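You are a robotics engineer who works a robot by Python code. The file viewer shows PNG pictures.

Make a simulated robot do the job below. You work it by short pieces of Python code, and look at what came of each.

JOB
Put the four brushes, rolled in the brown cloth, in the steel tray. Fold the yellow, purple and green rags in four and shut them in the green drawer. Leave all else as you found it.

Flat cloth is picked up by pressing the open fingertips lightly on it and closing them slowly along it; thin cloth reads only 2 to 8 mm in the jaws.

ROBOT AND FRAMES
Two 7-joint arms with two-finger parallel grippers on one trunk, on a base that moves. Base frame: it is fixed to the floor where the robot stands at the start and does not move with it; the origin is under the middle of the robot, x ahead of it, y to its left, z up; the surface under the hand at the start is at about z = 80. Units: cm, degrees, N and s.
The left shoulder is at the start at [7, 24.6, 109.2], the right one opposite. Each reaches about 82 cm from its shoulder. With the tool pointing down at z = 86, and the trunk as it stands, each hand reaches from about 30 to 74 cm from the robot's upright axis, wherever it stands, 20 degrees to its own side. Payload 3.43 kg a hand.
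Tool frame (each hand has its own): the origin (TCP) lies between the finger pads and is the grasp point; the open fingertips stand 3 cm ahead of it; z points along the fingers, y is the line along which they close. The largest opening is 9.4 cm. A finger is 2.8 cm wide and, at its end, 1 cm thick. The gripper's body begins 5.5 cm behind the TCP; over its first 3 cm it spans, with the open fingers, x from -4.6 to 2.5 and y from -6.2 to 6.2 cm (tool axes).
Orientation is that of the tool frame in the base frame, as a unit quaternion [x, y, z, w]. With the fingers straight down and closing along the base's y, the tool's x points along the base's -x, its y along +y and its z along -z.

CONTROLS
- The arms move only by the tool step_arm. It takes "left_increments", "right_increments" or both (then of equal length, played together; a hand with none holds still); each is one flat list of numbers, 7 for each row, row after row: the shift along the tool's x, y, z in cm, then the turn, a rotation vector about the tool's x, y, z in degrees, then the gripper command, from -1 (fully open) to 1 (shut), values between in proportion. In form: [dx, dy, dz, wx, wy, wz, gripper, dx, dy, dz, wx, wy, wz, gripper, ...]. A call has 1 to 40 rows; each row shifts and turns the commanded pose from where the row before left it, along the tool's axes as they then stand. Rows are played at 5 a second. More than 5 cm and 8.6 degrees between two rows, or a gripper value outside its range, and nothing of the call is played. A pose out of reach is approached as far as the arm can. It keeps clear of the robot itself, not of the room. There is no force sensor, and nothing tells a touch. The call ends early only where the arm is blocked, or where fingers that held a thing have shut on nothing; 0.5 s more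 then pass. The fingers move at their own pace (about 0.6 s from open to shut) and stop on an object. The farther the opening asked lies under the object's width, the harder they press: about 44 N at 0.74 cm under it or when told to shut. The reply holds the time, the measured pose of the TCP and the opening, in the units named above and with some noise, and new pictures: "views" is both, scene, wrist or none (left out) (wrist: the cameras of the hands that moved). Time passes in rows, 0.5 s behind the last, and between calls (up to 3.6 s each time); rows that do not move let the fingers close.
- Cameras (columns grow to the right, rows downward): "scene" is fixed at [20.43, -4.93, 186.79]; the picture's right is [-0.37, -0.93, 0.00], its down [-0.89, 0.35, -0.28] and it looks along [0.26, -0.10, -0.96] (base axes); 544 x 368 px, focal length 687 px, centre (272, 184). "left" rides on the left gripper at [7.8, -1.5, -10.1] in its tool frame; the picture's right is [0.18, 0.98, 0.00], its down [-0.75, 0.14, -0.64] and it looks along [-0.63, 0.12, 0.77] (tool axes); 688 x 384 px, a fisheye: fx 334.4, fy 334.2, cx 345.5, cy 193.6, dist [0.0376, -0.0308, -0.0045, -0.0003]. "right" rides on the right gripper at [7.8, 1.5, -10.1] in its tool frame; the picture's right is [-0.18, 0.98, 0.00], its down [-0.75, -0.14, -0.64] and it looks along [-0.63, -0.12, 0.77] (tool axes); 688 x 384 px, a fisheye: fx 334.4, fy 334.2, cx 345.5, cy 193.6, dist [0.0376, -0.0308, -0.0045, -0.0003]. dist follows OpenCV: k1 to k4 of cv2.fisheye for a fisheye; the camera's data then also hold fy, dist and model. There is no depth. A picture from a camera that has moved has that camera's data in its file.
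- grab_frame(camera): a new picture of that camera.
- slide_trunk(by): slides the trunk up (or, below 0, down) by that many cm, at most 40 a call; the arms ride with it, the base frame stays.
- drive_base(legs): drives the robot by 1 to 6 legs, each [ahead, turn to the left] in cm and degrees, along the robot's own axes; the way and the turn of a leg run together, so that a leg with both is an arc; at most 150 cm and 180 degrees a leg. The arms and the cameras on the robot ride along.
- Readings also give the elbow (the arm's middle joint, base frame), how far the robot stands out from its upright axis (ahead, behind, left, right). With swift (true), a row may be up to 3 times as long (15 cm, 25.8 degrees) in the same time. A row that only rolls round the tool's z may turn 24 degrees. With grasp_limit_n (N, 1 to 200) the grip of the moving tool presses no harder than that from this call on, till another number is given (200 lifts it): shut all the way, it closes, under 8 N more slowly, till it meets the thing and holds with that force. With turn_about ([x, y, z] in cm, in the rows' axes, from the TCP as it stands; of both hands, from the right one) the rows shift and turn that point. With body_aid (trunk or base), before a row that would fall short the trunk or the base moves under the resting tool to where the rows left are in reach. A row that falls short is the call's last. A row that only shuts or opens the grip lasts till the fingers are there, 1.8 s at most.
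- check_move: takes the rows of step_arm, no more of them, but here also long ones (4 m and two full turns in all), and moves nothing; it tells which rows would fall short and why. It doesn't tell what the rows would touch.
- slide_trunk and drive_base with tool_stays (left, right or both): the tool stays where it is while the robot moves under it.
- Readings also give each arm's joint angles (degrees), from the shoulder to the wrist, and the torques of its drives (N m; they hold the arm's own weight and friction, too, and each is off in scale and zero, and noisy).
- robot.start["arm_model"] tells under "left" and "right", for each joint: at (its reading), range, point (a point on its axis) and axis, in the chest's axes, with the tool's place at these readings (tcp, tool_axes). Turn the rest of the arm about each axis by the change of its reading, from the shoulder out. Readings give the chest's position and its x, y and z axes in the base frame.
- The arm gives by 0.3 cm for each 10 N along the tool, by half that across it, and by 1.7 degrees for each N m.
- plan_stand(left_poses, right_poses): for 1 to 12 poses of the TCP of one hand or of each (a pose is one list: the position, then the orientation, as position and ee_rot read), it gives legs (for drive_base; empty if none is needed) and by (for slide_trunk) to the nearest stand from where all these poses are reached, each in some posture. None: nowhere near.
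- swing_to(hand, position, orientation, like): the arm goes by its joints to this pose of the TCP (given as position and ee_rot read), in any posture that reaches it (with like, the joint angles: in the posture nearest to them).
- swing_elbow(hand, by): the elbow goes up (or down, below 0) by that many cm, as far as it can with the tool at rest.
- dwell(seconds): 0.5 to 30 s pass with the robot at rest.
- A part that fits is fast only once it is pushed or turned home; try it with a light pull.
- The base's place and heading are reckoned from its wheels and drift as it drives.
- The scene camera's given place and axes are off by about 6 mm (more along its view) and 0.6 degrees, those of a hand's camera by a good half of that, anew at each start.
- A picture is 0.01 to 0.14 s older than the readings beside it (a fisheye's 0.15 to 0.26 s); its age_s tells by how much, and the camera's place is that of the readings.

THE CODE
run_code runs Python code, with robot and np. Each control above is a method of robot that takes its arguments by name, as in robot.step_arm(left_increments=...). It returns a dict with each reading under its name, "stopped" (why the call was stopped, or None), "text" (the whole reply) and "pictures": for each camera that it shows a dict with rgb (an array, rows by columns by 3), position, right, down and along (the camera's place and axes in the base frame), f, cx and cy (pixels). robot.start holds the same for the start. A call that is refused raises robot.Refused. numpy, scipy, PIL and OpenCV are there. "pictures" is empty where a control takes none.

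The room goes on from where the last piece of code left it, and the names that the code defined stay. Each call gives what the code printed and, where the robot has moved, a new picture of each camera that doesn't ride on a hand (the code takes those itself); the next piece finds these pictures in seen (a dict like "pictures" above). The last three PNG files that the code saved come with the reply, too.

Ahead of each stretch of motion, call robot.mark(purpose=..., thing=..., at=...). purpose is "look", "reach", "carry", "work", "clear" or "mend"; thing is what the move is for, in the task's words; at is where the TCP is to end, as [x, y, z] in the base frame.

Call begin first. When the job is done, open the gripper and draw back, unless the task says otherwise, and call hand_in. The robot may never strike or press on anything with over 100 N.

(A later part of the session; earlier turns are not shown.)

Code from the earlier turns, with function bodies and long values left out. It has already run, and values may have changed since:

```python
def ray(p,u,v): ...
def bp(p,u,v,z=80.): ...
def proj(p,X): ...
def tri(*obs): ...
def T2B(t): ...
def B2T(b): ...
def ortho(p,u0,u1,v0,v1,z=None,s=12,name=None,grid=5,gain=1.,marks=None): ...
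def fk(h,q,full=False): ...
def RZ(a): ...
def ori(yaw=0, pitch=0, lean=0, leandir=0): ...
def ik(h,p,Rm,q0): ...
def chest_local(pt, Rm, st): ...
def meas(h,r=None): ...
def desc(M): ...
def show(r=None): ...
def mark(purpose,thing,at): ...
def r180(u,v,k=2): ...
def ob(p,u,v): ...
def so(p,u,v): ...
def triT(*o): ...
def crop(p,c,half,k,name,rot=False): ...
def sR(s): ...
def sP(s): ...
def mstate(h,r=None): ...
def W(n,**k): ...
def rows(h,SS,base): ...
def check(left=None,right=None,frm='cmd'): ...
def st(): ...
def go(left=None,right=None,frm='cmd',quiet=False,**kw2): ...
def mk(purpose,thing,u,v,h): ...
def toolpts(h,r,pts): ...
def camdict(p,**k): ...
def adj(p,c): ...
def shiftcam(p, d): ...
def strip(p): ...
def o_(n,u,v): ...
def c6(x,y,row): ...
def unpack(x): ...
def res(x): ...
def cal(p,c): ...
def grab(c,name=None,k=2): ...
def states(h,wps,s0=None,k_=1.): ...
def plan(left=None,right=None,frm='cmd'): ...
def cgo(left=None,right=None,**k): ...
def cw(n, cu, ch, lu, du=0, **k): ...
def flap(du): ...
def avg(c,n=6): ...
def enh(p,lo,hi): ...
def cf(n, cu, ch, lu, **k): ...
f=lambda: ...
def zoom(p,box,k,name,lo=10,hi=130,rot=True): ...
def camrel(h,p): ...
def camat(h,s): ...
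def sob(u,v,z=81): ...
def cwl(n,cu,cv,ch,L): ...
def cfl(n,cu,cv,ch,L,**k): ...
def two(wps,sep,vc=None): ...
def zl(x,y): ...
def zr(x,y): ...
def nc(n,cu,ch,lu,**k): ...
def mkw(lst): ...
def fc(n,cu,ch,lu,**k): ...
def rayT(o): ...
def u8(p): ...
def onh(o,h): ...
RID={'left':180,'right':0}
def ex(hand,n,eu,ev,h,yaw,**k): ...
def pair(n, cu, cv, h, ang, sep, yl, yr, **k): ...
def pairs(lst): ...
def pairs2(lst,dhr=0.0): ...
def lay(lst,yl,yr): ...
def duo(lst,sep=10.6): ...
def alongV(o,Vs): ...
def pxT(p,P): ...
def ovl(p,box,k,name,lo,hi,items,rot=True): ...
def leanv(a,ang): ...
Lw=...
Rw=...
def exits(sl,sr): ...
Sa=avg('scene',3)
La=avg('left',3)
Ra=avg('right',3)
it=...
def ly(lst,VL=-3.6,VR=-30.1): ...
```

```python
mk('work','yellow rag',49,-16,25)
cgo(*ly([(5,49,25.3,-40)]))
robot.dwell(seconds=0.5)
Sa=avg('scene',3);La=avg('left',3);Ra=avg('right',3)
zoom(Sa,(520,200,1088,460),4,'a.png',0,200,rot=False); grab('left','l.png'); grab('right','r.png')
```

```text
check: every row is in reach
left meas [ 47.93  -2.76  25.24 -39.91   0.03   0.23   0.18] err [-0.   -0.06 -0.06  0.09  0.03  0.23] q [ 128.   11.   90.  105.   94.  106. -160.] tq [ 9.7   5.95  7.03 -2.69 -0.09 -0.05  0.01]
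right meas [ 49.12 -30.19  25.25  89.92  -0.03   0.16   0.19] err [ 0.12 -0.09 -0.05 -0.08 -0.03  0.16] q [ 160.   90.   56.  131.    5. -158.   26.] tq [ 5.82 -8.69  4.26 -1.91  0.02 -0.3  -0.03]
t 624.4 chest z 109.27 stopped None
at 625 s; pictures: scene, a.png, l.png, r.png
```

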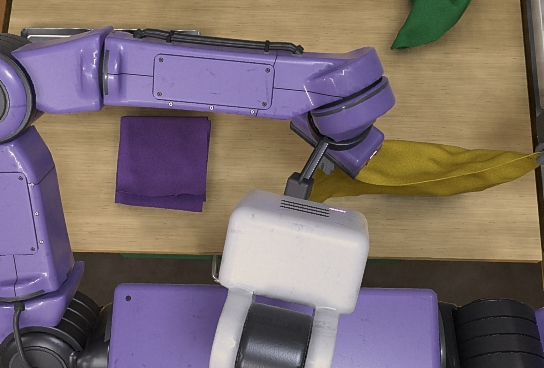

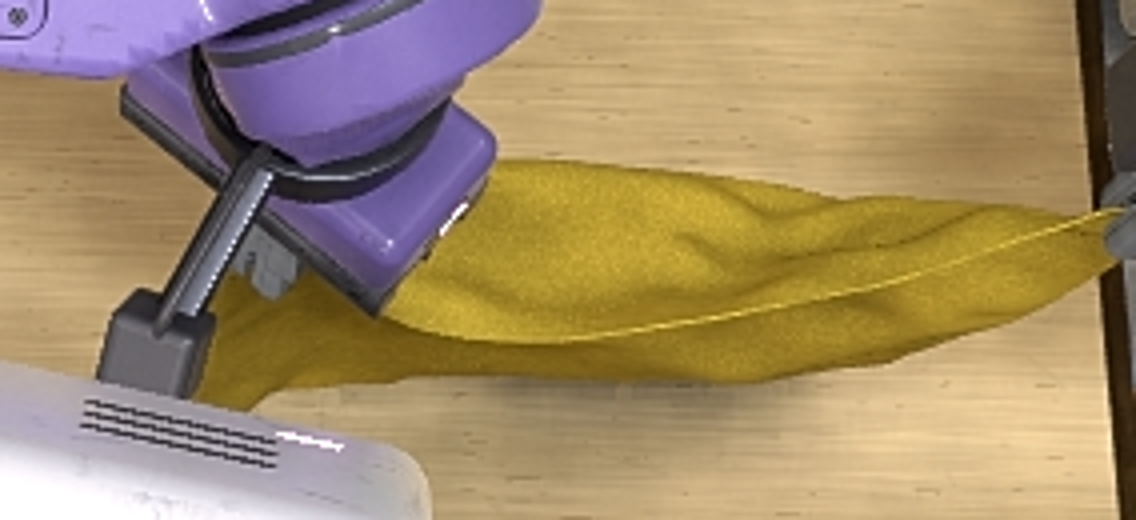

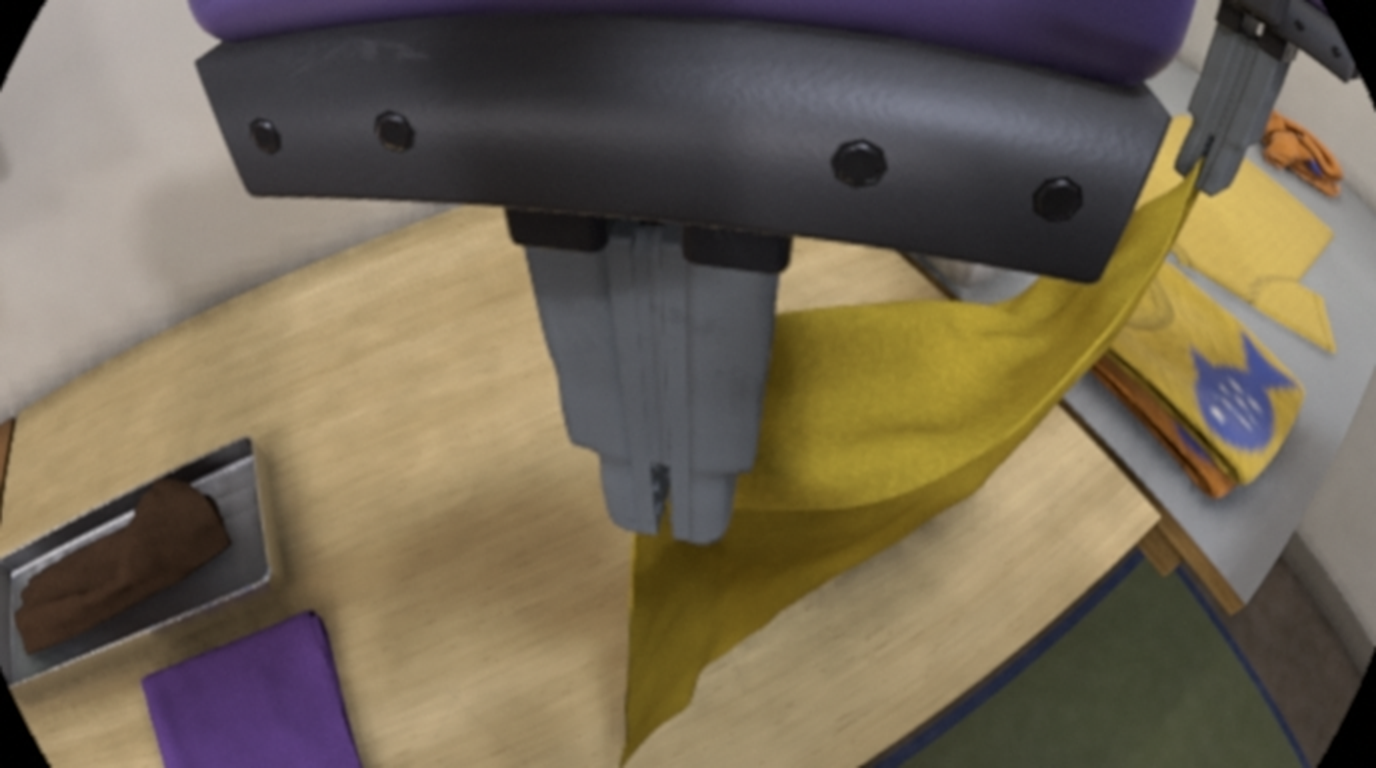

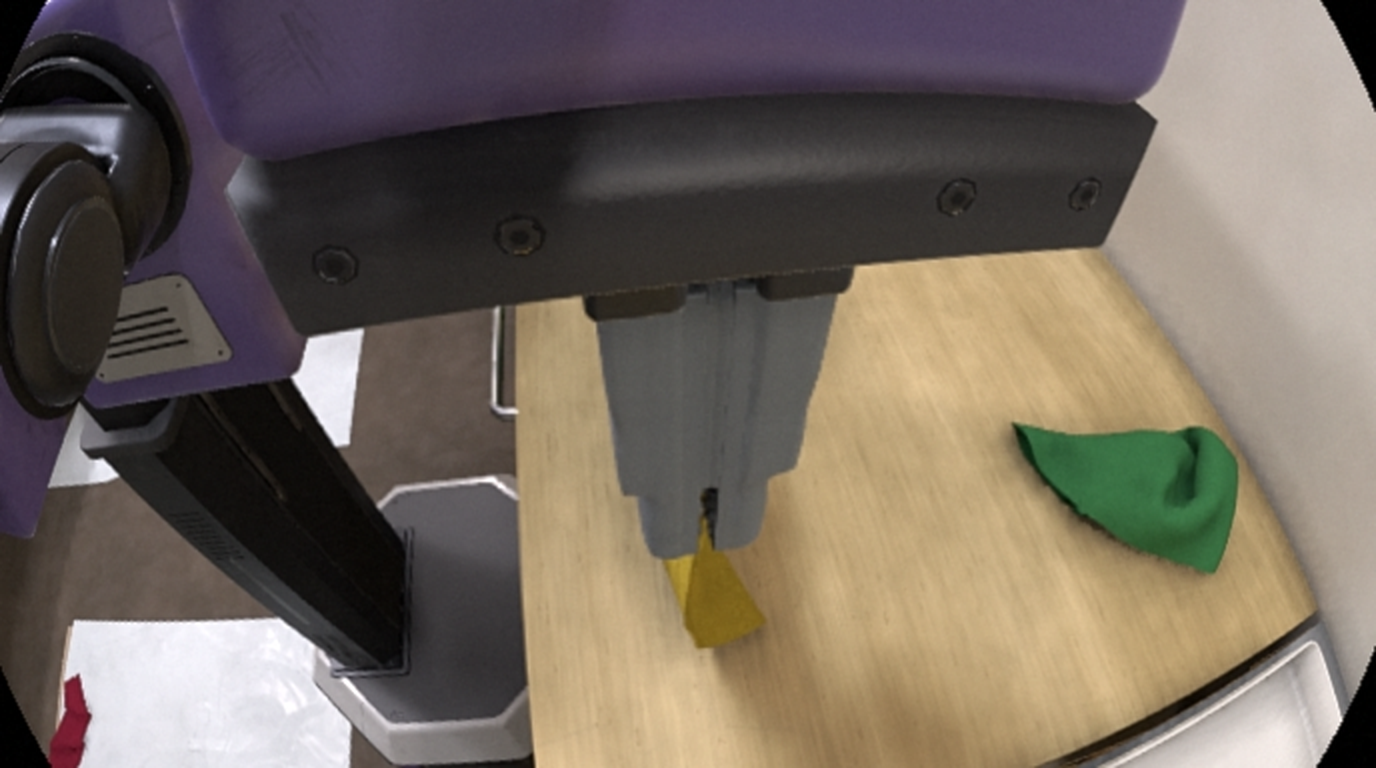

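```python
mk('work','yellow rag',66.5,-16,11.5)
cgo(*ly([(6,55,21.6,-38),(4,59,19,-35),(7,66.5,11.8,-35)],VL=-3.4,VR=-30.2))
Sa=avg('scene',3);La=avg('left',3);Ra=avg('right',3)
ortho(enh(Sa,0,200),44,76,-38,8,z=80.2,s=24,grid=2,name='a.png'); grab('left','l.png'); grab('right','r.png')
```

```text
check: every row is in reach
left meas [ 65.35  -2.6   11.71 -35.04   0.37   0.19   0.18] err [ 0.    0.   -0.09 -0.04  0.37  0.19] q [ 111.    5.   73.   82.   85.   94. -172.] tq [13.34  3.83  8.08 -1.74 -0.16 -0.11 -0.01]
right meas [ 66.55 -30.28  11.83  89.92   0.06   0.1    0.19] err [ 0.05 -0.08  0.03 -0.08  0.06  0.1 ] q [ 126.   66.   54.  105.  -45. -102.  -24.] tq [10.91 -5.25  6.79 -1.04 -0.1  -0.18 -0.05]
t 629.3 chest z 109.28 stopped None
at 629 s; pictures: scene, a.png, l.png, r.png
```

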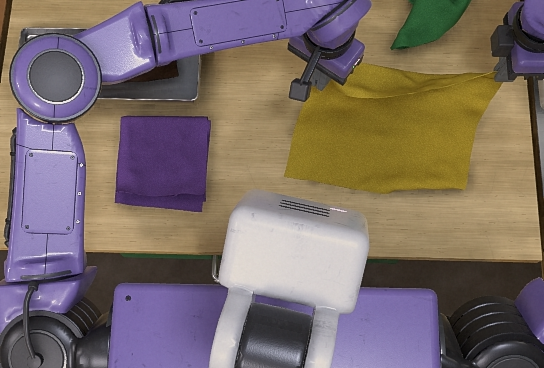

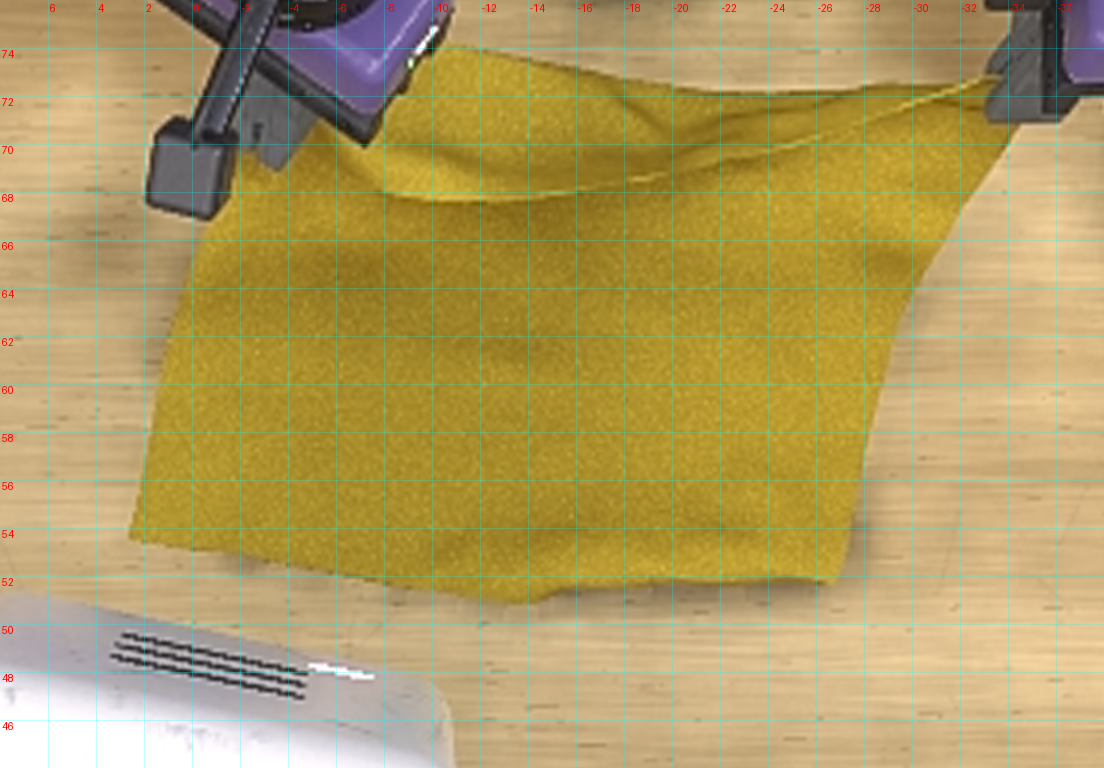

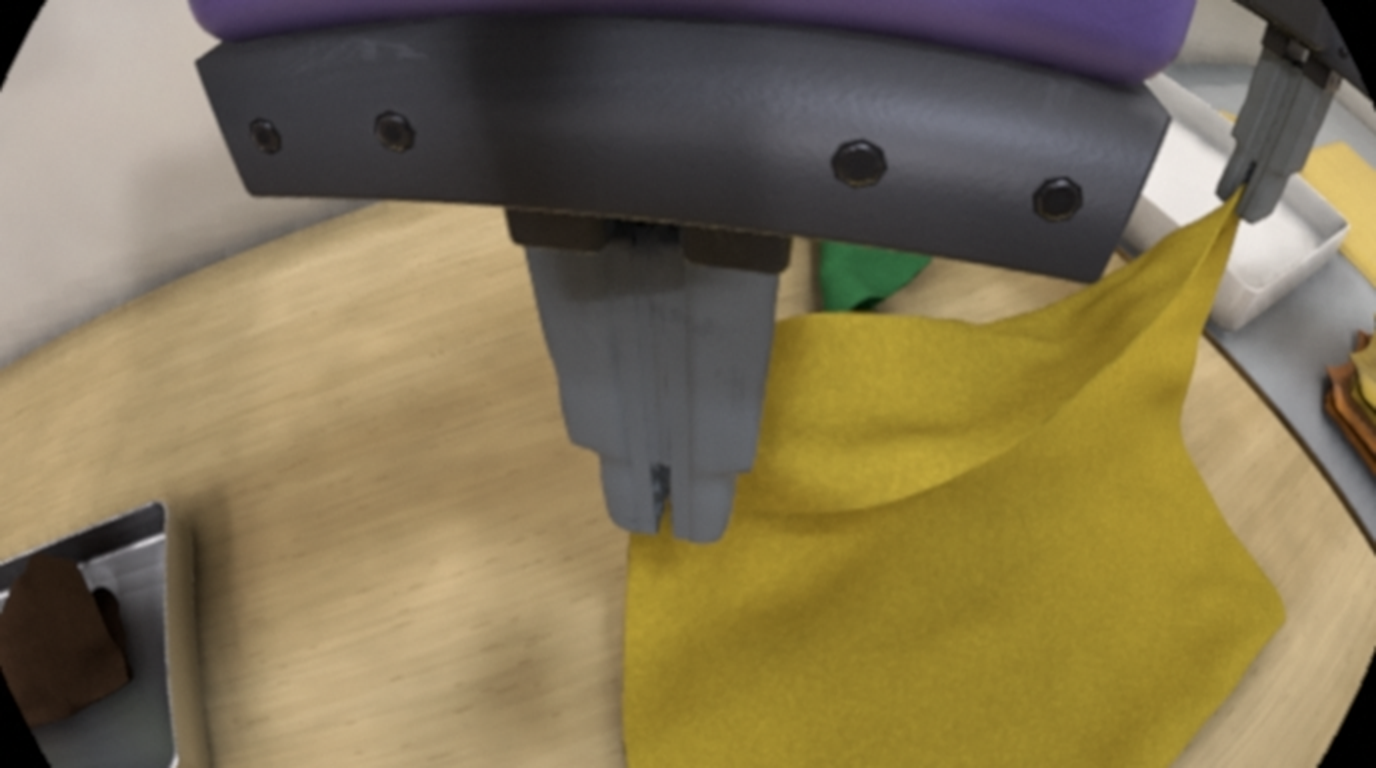

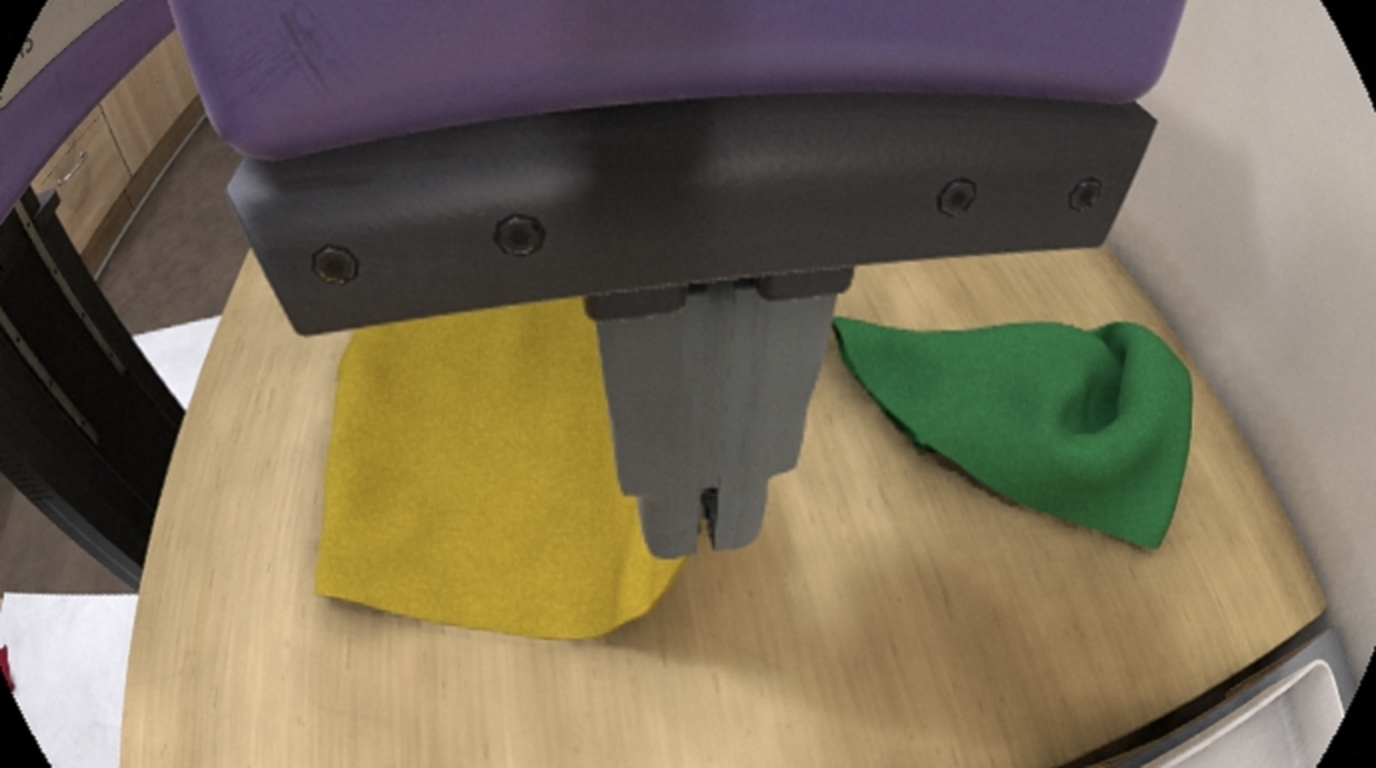

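```python
Sa=avg('scene',5);Ra=avg('right',5)
zoom(Ra,(260,300,700,680),6,'a.png',20,220)
zoom(Sa,(700,300,980,420),10,'b.png',20,220,rot=False)
print(triT(so(Sa,932,377),ob(Ra,318,594)))
```

```text
(array([ 51.74, -26.72,  80.91]), [0.14, 0.14])
at 629 s; pictures: a.png, b.png
```

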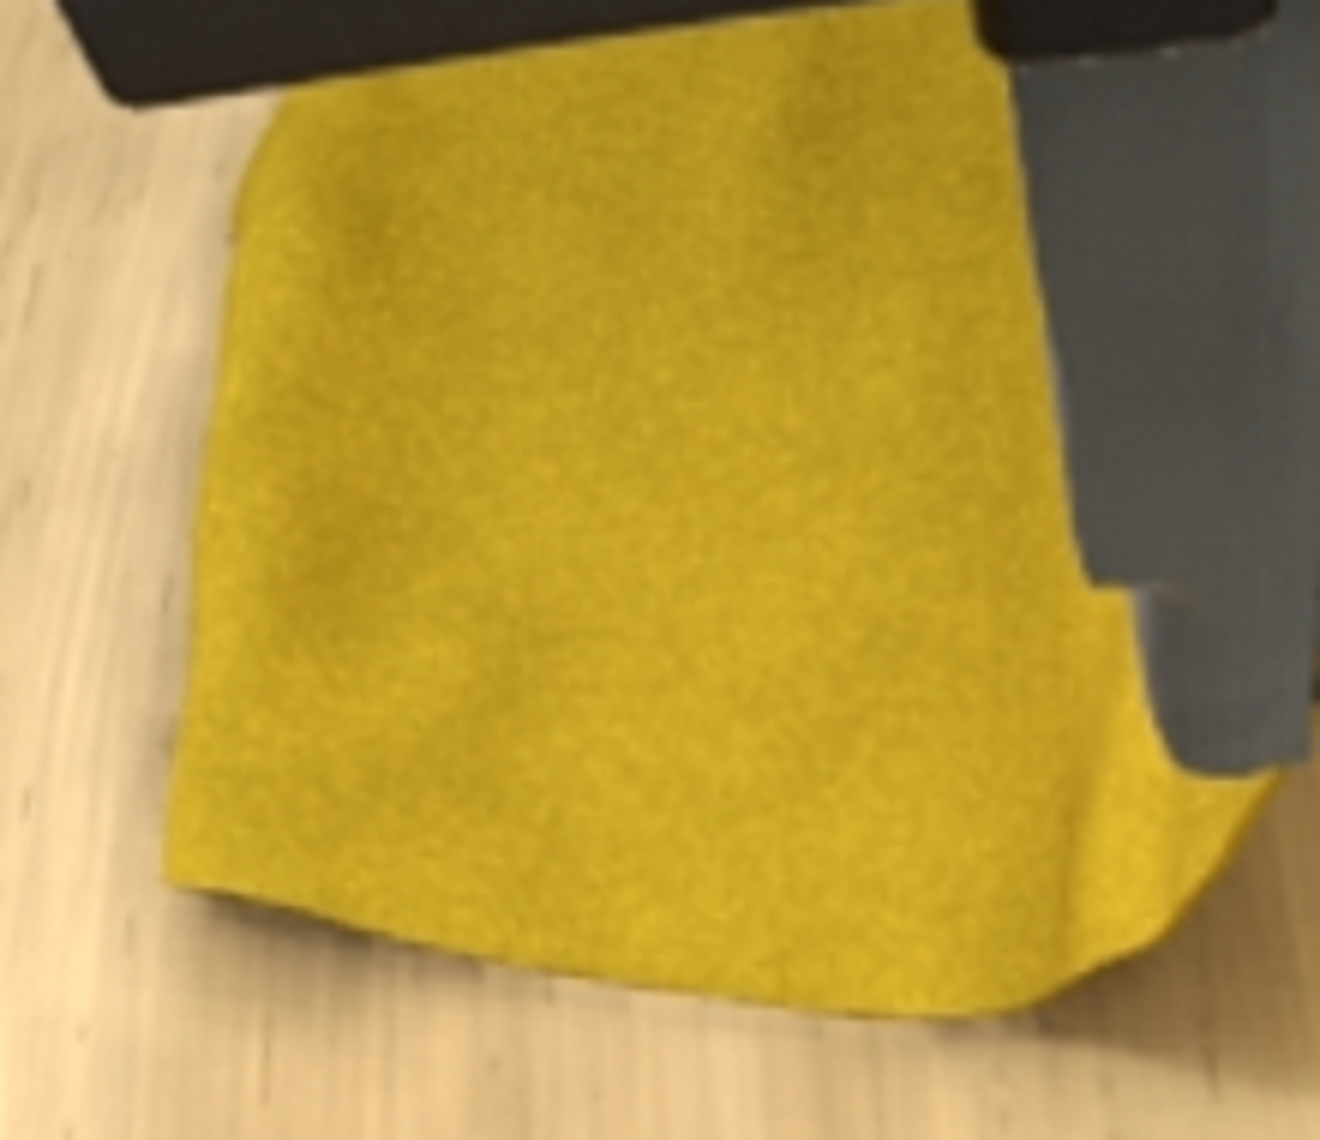

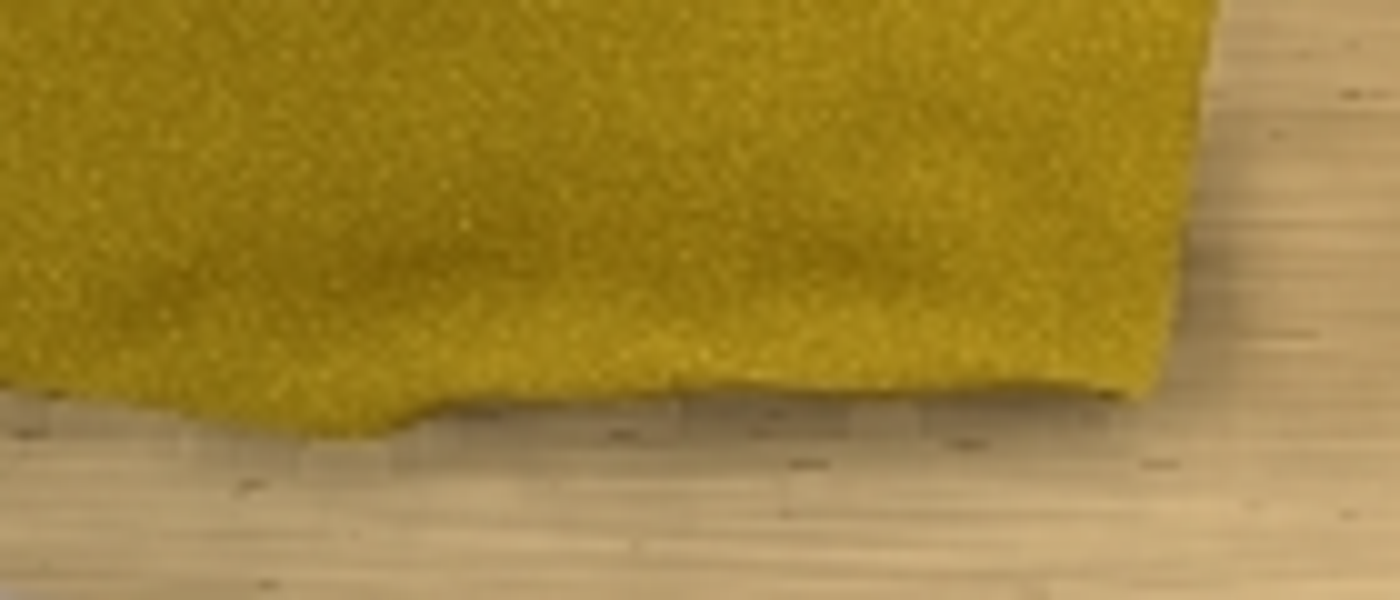

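```python
mk('mend','yellow rag',72.5,-16,11.8)
cgo(*ly([(8,72.5,11.8,-22)],VL=-4.2,VR=-31.0))
Sa=avg('scene',3);La=avg('left',3);Ra=avg('right',3)
ortho(enh(Sa,0,200),48,80,-38,8,z=80.2,s=24,grid=2,name='a.png'); grab('right','r.png')
```

```text
check: every row is in reach
left meas [ 71.23  -3.64  11.75 -21.91   0.23   0.12   0.18] err [ 0.02  0.04 -0.05  0.09  0.23  0.12] q [ 108.   -3.   71.   63.   85.   98. -171.] tq [15.4   3.11  6.72 -2.22 -0.09  0.05  0.01]
right meas [ 72.57 -31.1   11.76  89.92   0.06   0.1    0.19] err [ 0.07 -0.1  -0.04 -0.08  0.06  0.1 ] q [121.  55.  56.  88. -42. -99. -33.] tq [12.99 -4.97  6.4  -1.76 -0.14 -0.14 -0.07]
t 631.6 chest z 109.28 stopped None
at 632 s; pictures: scene, a.png, r.png
```

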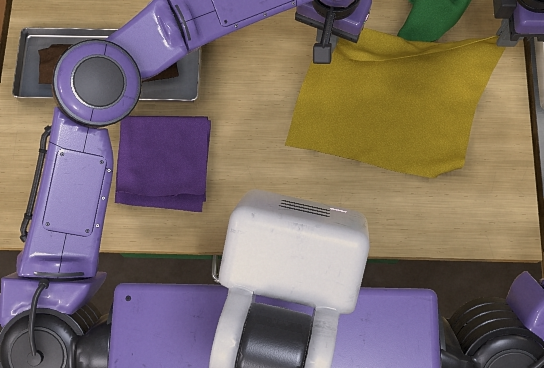

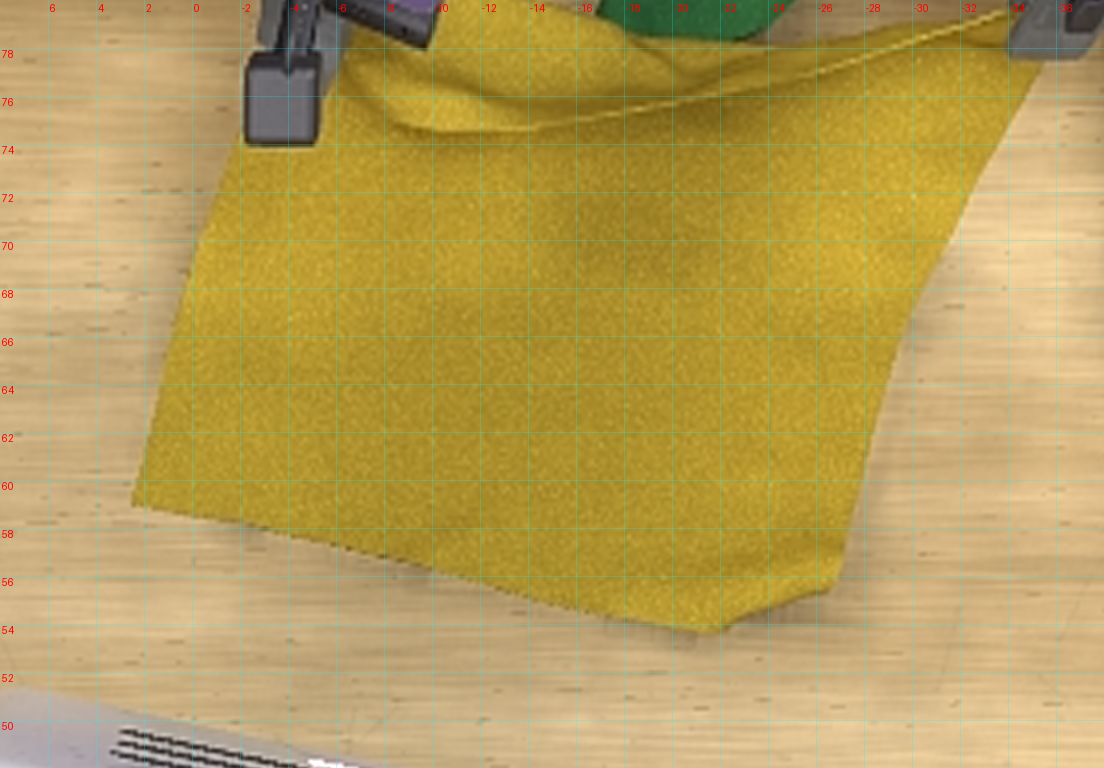

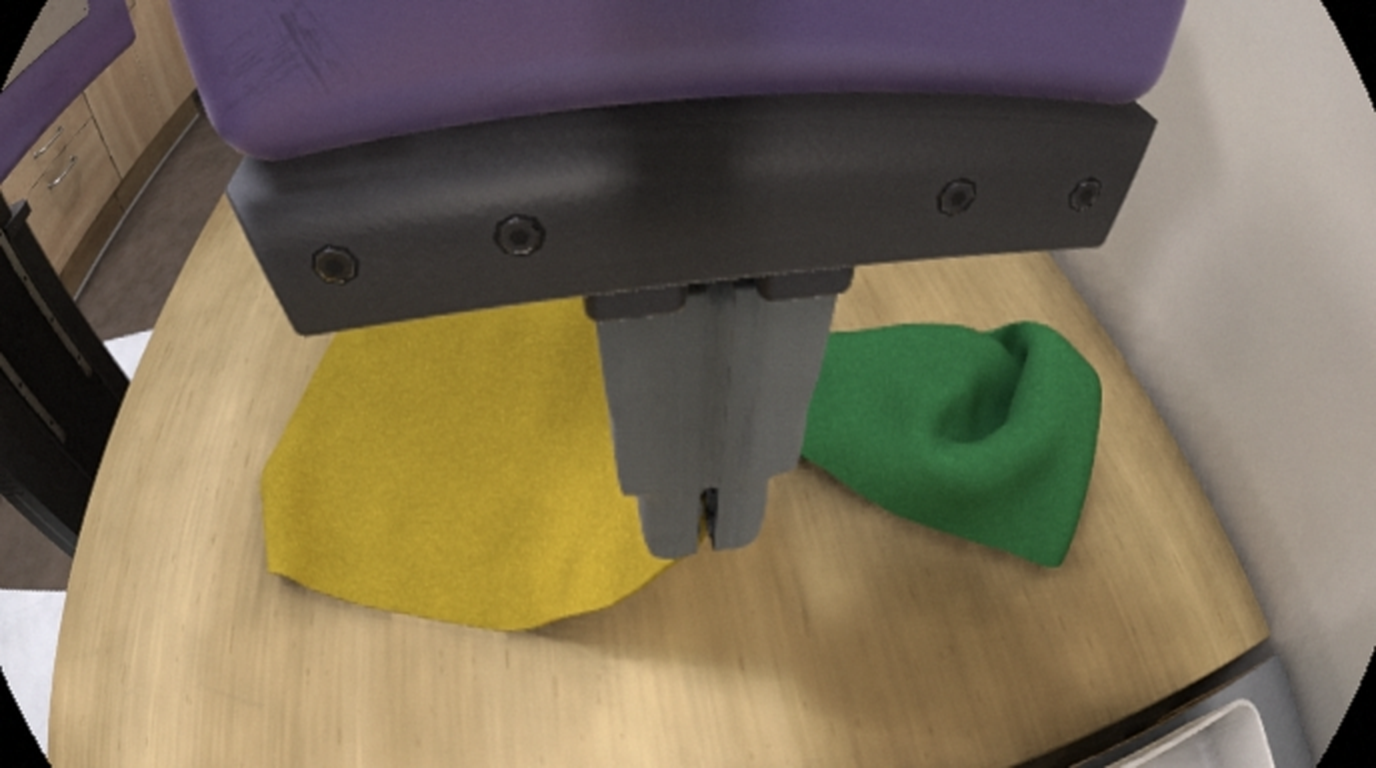

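```python
mk('mend','yellow rag',75,-31,17.5)
cgo([ex('left',8,72.3,-5.6,11.8,-22)],[W(8,u=75.3,v=-31.3,h=17.8)])
Sa=avg('scene',3);La=avg('left',3);Ra=avg('right',3)
ortho(enh(Sa,0,200),48,80,-38,8,z=80.2,s=24,grid=2,name='a.png'); grab('right','r.png')
```

```text
check: every row is in reach
left meas [ 71.06  -5.05  11.73 -21.8    0.23   0.12   0.18] err [ 0.06  0.02 -0.07  0.2   0.23  0.12] q [ 108.   -6.   71.   60.   86.   98. -171.] tq [14.5   3.22  6.54 -2.28 -0.14 -0.04  0.05]
right meas [ 75.36 -31.39  17.72  89.92   0.06   0.1    0.19] err [ 0.06 -0.09 -0.08 -0.08  0.06  0.1 ] q [ 123.   49.   58.   77.  -34. -108.  -34.] tq [14.81 -5.2   6.2  -2.3   0.01 -0.35 -0.09]
t 633.6 chest z 109.3 stopped None
at 634 s; pictures: scene, a.png, r.png
```

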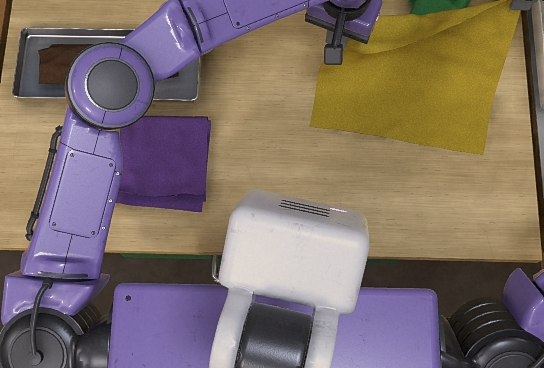

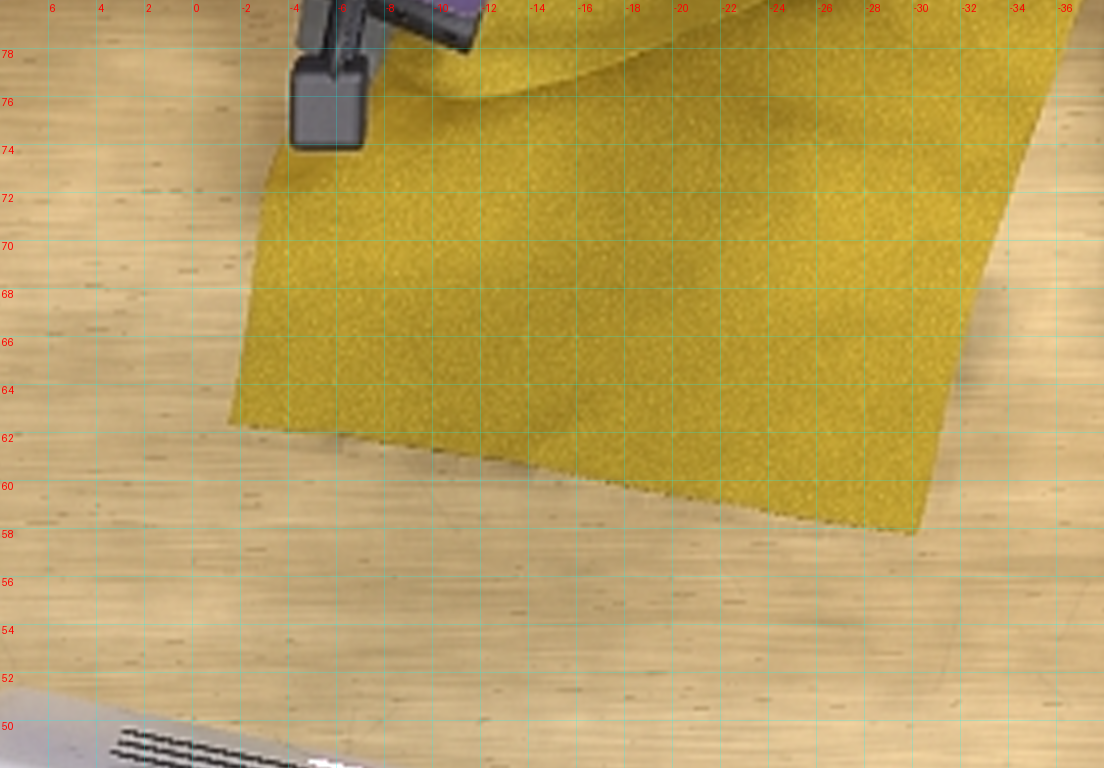

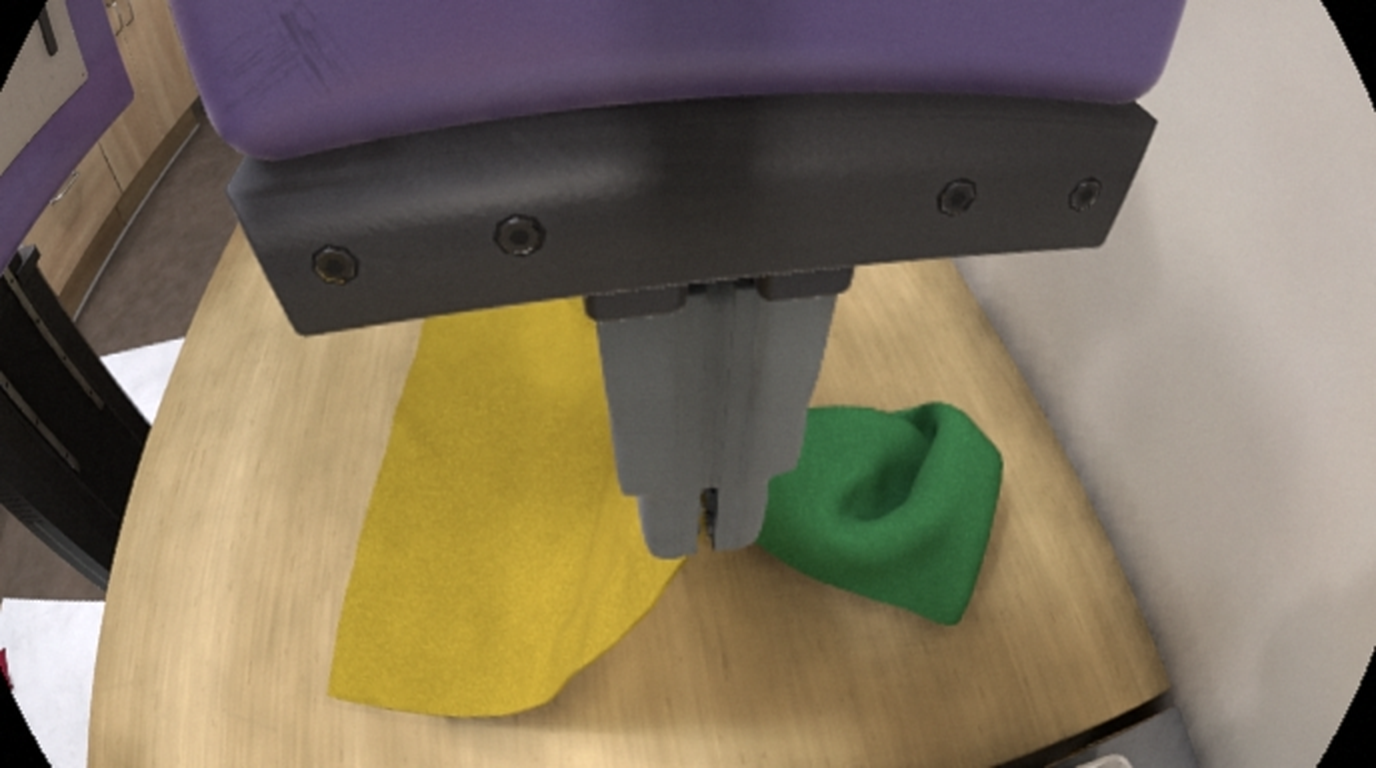

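```python
La=avg('left',5);Ra=avg('right',5);Sa=avg('scene',5)
zoom(La,(400,200,1376,768),3,'a.png',10,220)
zoom(La,(560,440,860,680),8,'b.png',10,220)
zoom(Sa,(580,0,1088,340),5,'c.png',10,220,rot=False)
```

```text
at 634 s; pictures: a.png, b.png, c.png
```

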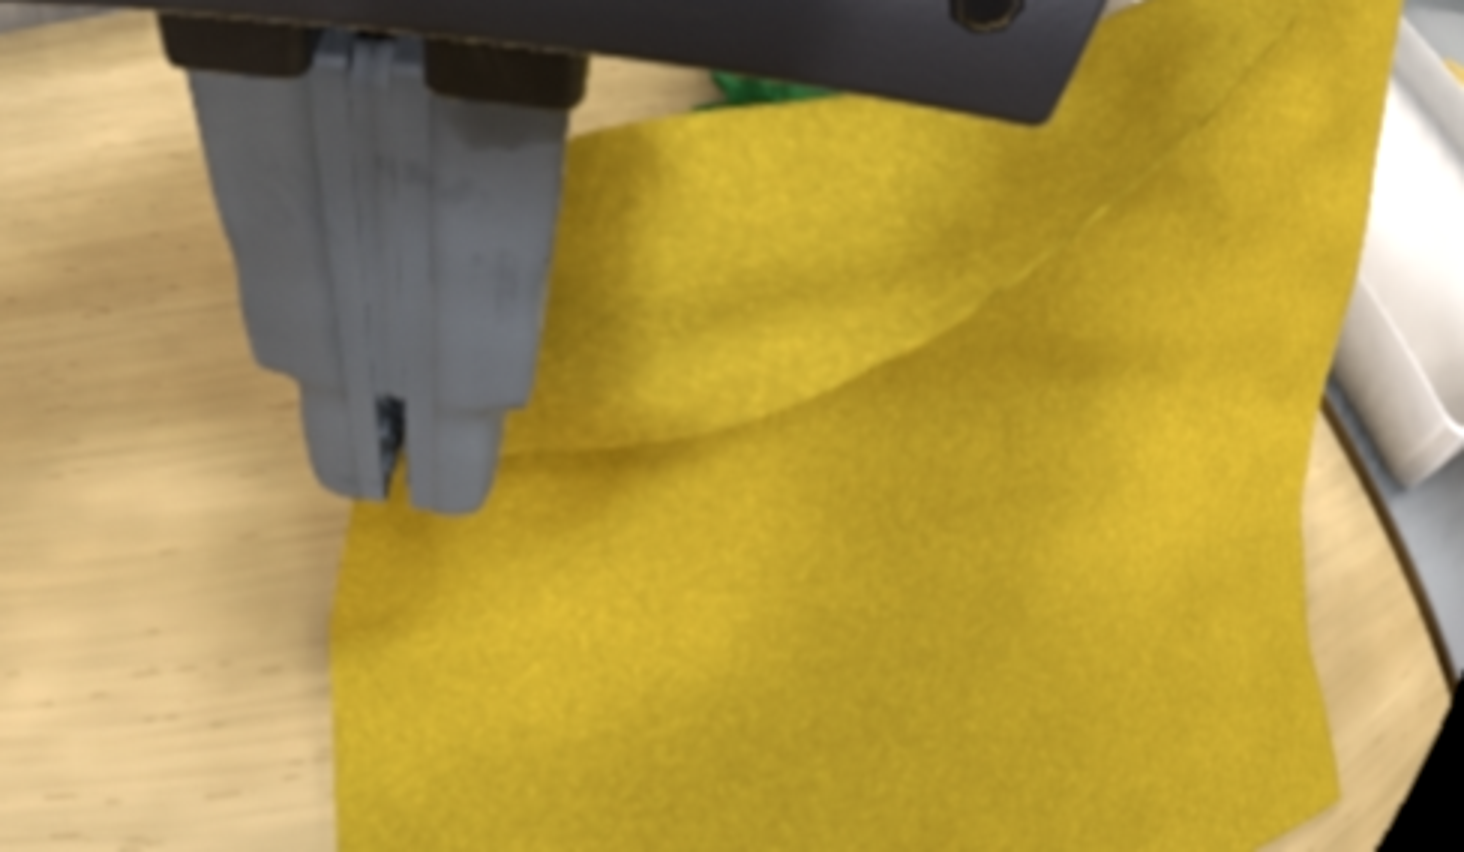

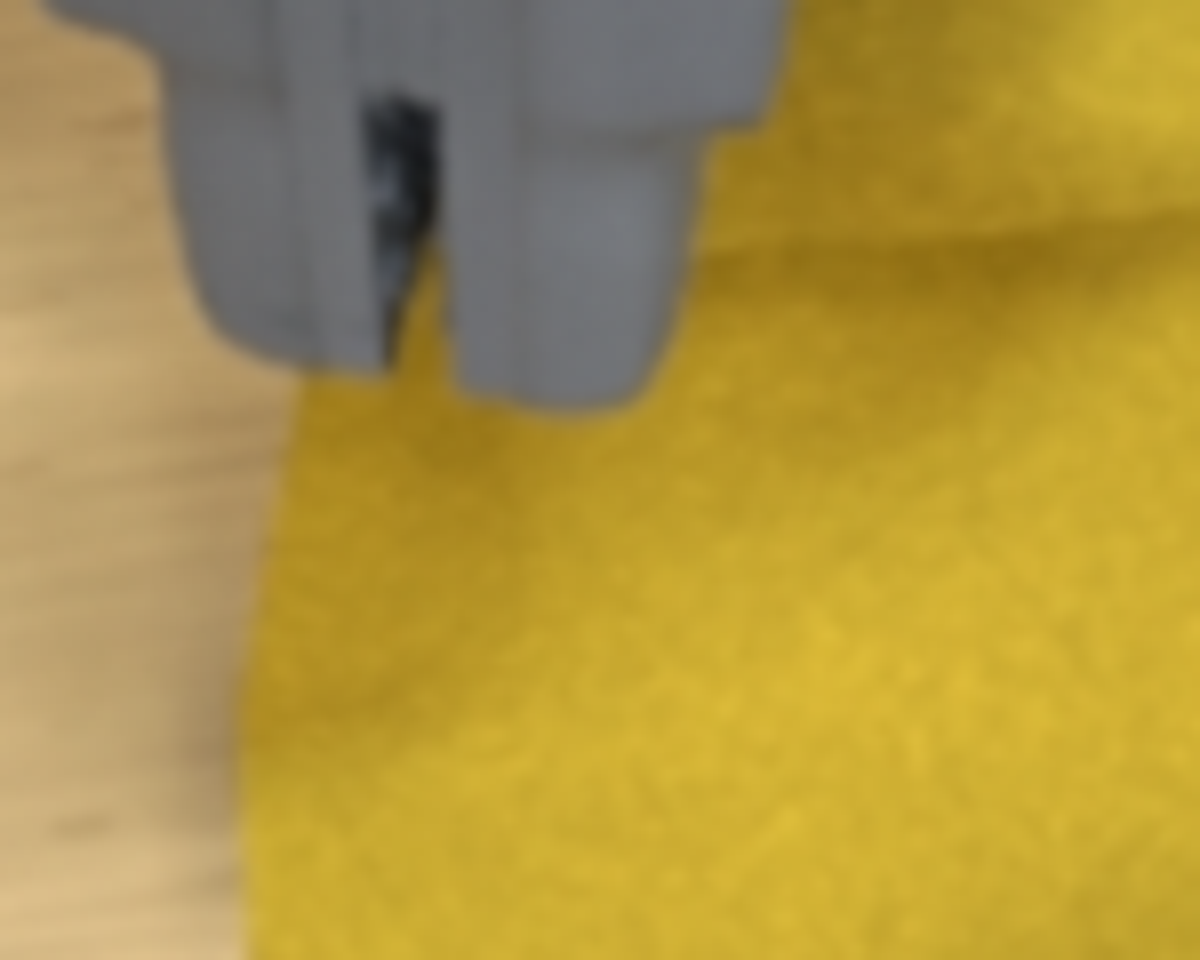

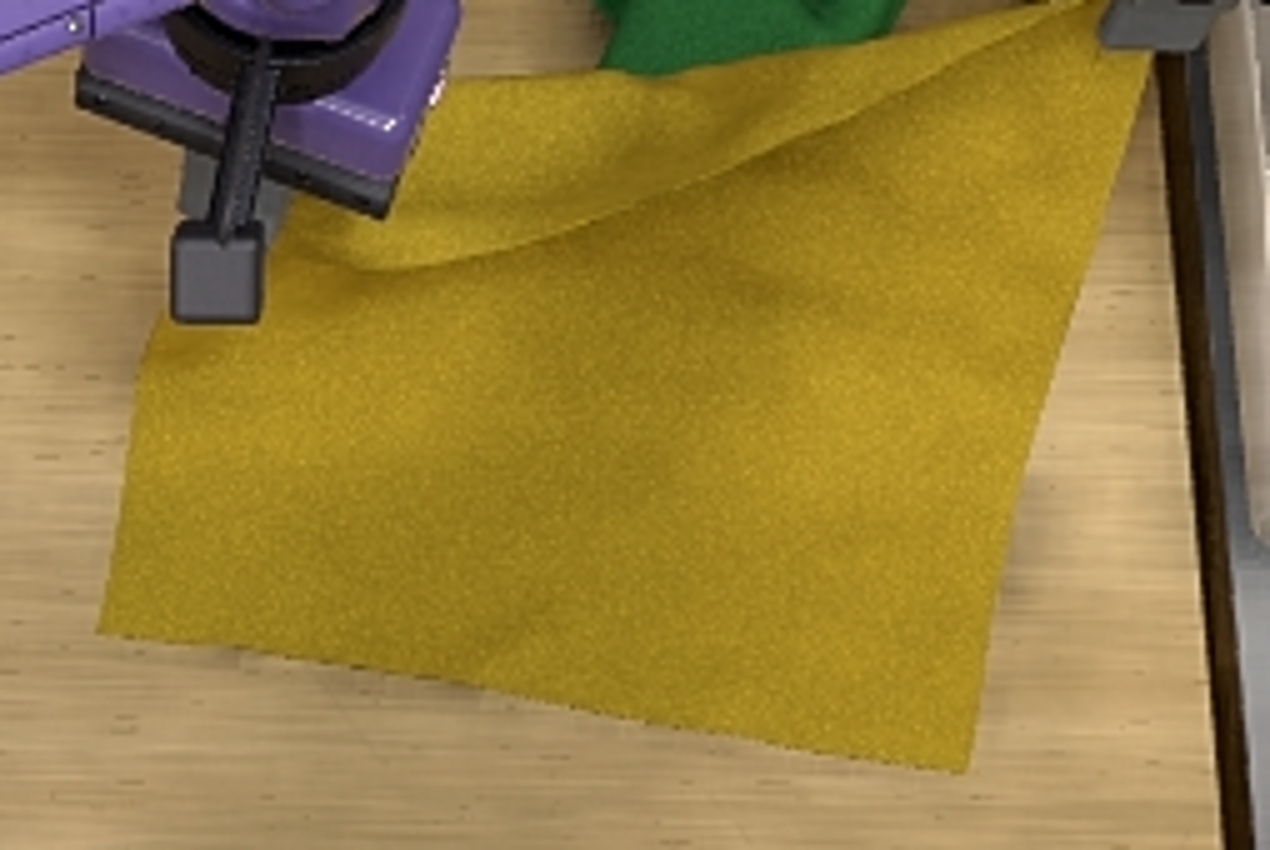

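```python
from scipy.interpolate import splprep,splev
def curve3(pa,A,pb,Bc,oa,ob_):
    Bc=np.array(Bc,float); tck,_=splprep(Bc.T,s=0,k=min(3,len(Bc)-1)); Bs=np.array(splev(np.linspace(0,1,120),tck)).T
    out=[]
    for a in A:
        res=[triT(oa(pa,*a),ob_(pb,*b)) for b in Bs]; e=[r[1][0] for r in res]; i=int(np.argmin(e)); out.append(res[i][0]); print(np.round(res[i][0],1),round(e[i],2),i)
    return np.array(out)
cs=lambda x,y:(580+x/2.5,y/2.5); cl=lambda x,y:(400+x/1.5,200+y/1.5)
top=curve3(Sa,[cs(*q) for q in ((320,250),(350,266),(400,270),(470,260),(550,238),(650,203),(750,160),(850,117),(950,58))],La,[cl(*q) for q in ((505,455),(600,450),(700,437),(800,405),(900,352),(1000,292),(1100,212),(1200,120),(1290,25))],so,ob)
print('right edge')
red=curve3(Sa,[cs(*q) for q in ((967,772),(985,650),(1005,550),(1030,450),(1063,350),(1095,230),(1130,110))],La,[cl(*q) for q in ((1340,798),(1325,720),(1308,620),(1302,500),(1322,400),(1355,280),(1378,150),(1400,10))],so,ob)
print(np.linalg.norm(np.diff(red,axis=0),axis=1).sum(), np.linalg.norm(red[-1]-[75.3,-32.3,97.8]))
```

```text
[ 64.9  -6.6 102.7] 0.0 108
[73.5 -9.7 85.1] 0.0 13
[ 73.8 -11.5  84.1] 0.0 21
[ 71.  -12.8  90.3] 0.0 46
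[ 71.2 -15.1  91.4] 0.0 64
[ 71.9 -18.   92.5] 0.0 83
[ 72.5 -20.7  94.2] 0.0 102
[-41.2  35.3 297.3] 0.01 1
[-19.1  25.6 255.8] 0.11 0
right edge
[ 57.7 -30.2  80.3] 0.03 0
[ 61.9 -31.1  80.5] 0.03 19
[ 65.2 -31.8  81.2] 0.02 35
[ 68.  -32.2  83.2] 0.02 51
[ 70.  -32.4  86.6] 0.03 69
[ 72.1 -32.3  90.7] 0.02 91
[ 74.  -32.2  94.6] 0.01 114
24.16822765375337 3.417694671425485
at 634 s; pictures: none, as the robot has not moved
```

```python
mk('mend','yellow rag',73,-18,6)
Lw=[ex('left',4,73.5,-5.8,6,-22),W(2,w=3.2),W(3,dh=5,w=4)]
Rw=[W(4,u=73,v=-31.3,h=8),W(2,w=3.2),W(3,dh=4,w=4)]
cgo(Lw,Rw,quiet=True)
RID['left']=180
mk('reach','yellow rag',63.2,-2.5,0)
cgo([ex('left',18,64.0,-3.7,5,126)],[ex('right',14,59.9,-28.6,5,36)])
Sa=avg('scene',3);La=avg('left',3);Ra=avg('right',3)
ortho(enh(La,0,220),54,74,-12,8,z=80.2,s=30,grid=1,name='a.png');ortho(enh(Ra,0,220),50,70,-38,-18,z=80.2,s=30,grid=1,name='b.png')
```

```text
check: left hand would fall short: row 9 (row 9: joint 7 at its end (1 is at the shoulder); short by 1.4 cm and 1.0 degrees; another posture of the arm reaches the last pose; with body_aid the robot looks for a place from which the rows are in reach)
Traceback (most recent call last):
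  File "code169", line 4, in <module>
    cgo(Lw,Rw,quiet=True)
    ~~~^^^^^^^^^^^^^^^^^^
  File "code13", line 32, in cgo
    if 'every row is in reach' not in r['text']: raise RuntimeError('not in reach')
                                                 ^^^^^^^^^^^^^^^^^^^^^^^^^^^^^^^^^^
RuntimeError: not in reach
at 634 s; pictures: scene
```

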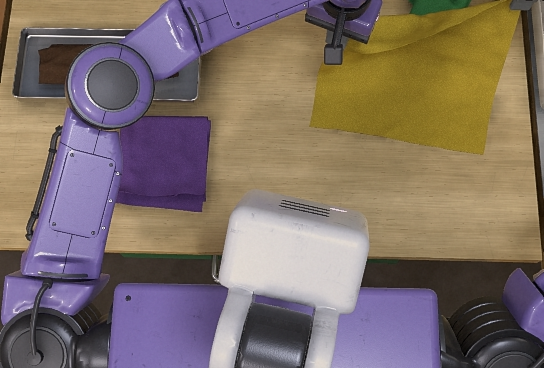

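```python
mk('mend','yellow rag',73,-18,6)
Lw=[W(4,u=72,v=-5.3,h=6,yaw=-12),W(2,w=3.2),W(3,dh=5,w=4,yaw=0)]
cgo(Lw,Rw,quiet=True)
RID['left']=180
mk('reach','yellow rag',63.2,-2.5,0)
cgo([ex('left',16,64.0,-3.7,5,126)],[ex('right',14,59.9,-28.6,5,36)])
Sa=avg('scene',3);La=avg('left',3);Ra=avg('right',3)
ortho(enh(La,0,220),54,74,-12,8,z=80.2,s=30,grid=1,name='a.png');ortho(enh(Ra,0,220),50,70,-38,-18,z=80.2,s=30,grid=1,name='b.png')
```

```text
check: every row is in reach
check: every row is in reach
left meas [ 63.19  -2.53   4.95 125.83   0.03   0.11   3.88] err [ 0.01  0.04 -0.05 -0.17  0.03  0.11] q [101.   7.  75.  88.  74.  92.  -3.] tq [13.58  1.64  8.29 -0.97 -0.17 -0.09 -0.03]
right meas [ 58.8  -29.52   4.97  36.2    0.1    0.06   3.89] err [ 0.03 -0.1  -0.03  0.2   0.1   0.06] q [132.  78.  42. 123. -59. -96.  34.] tq [ 8.19 -6.68  6.16  0.05  0.   -0.22  0.01]
t 640.8 chest z 109.28 stopped None
at 641 s; pictures: scene, a.png, b.png
```

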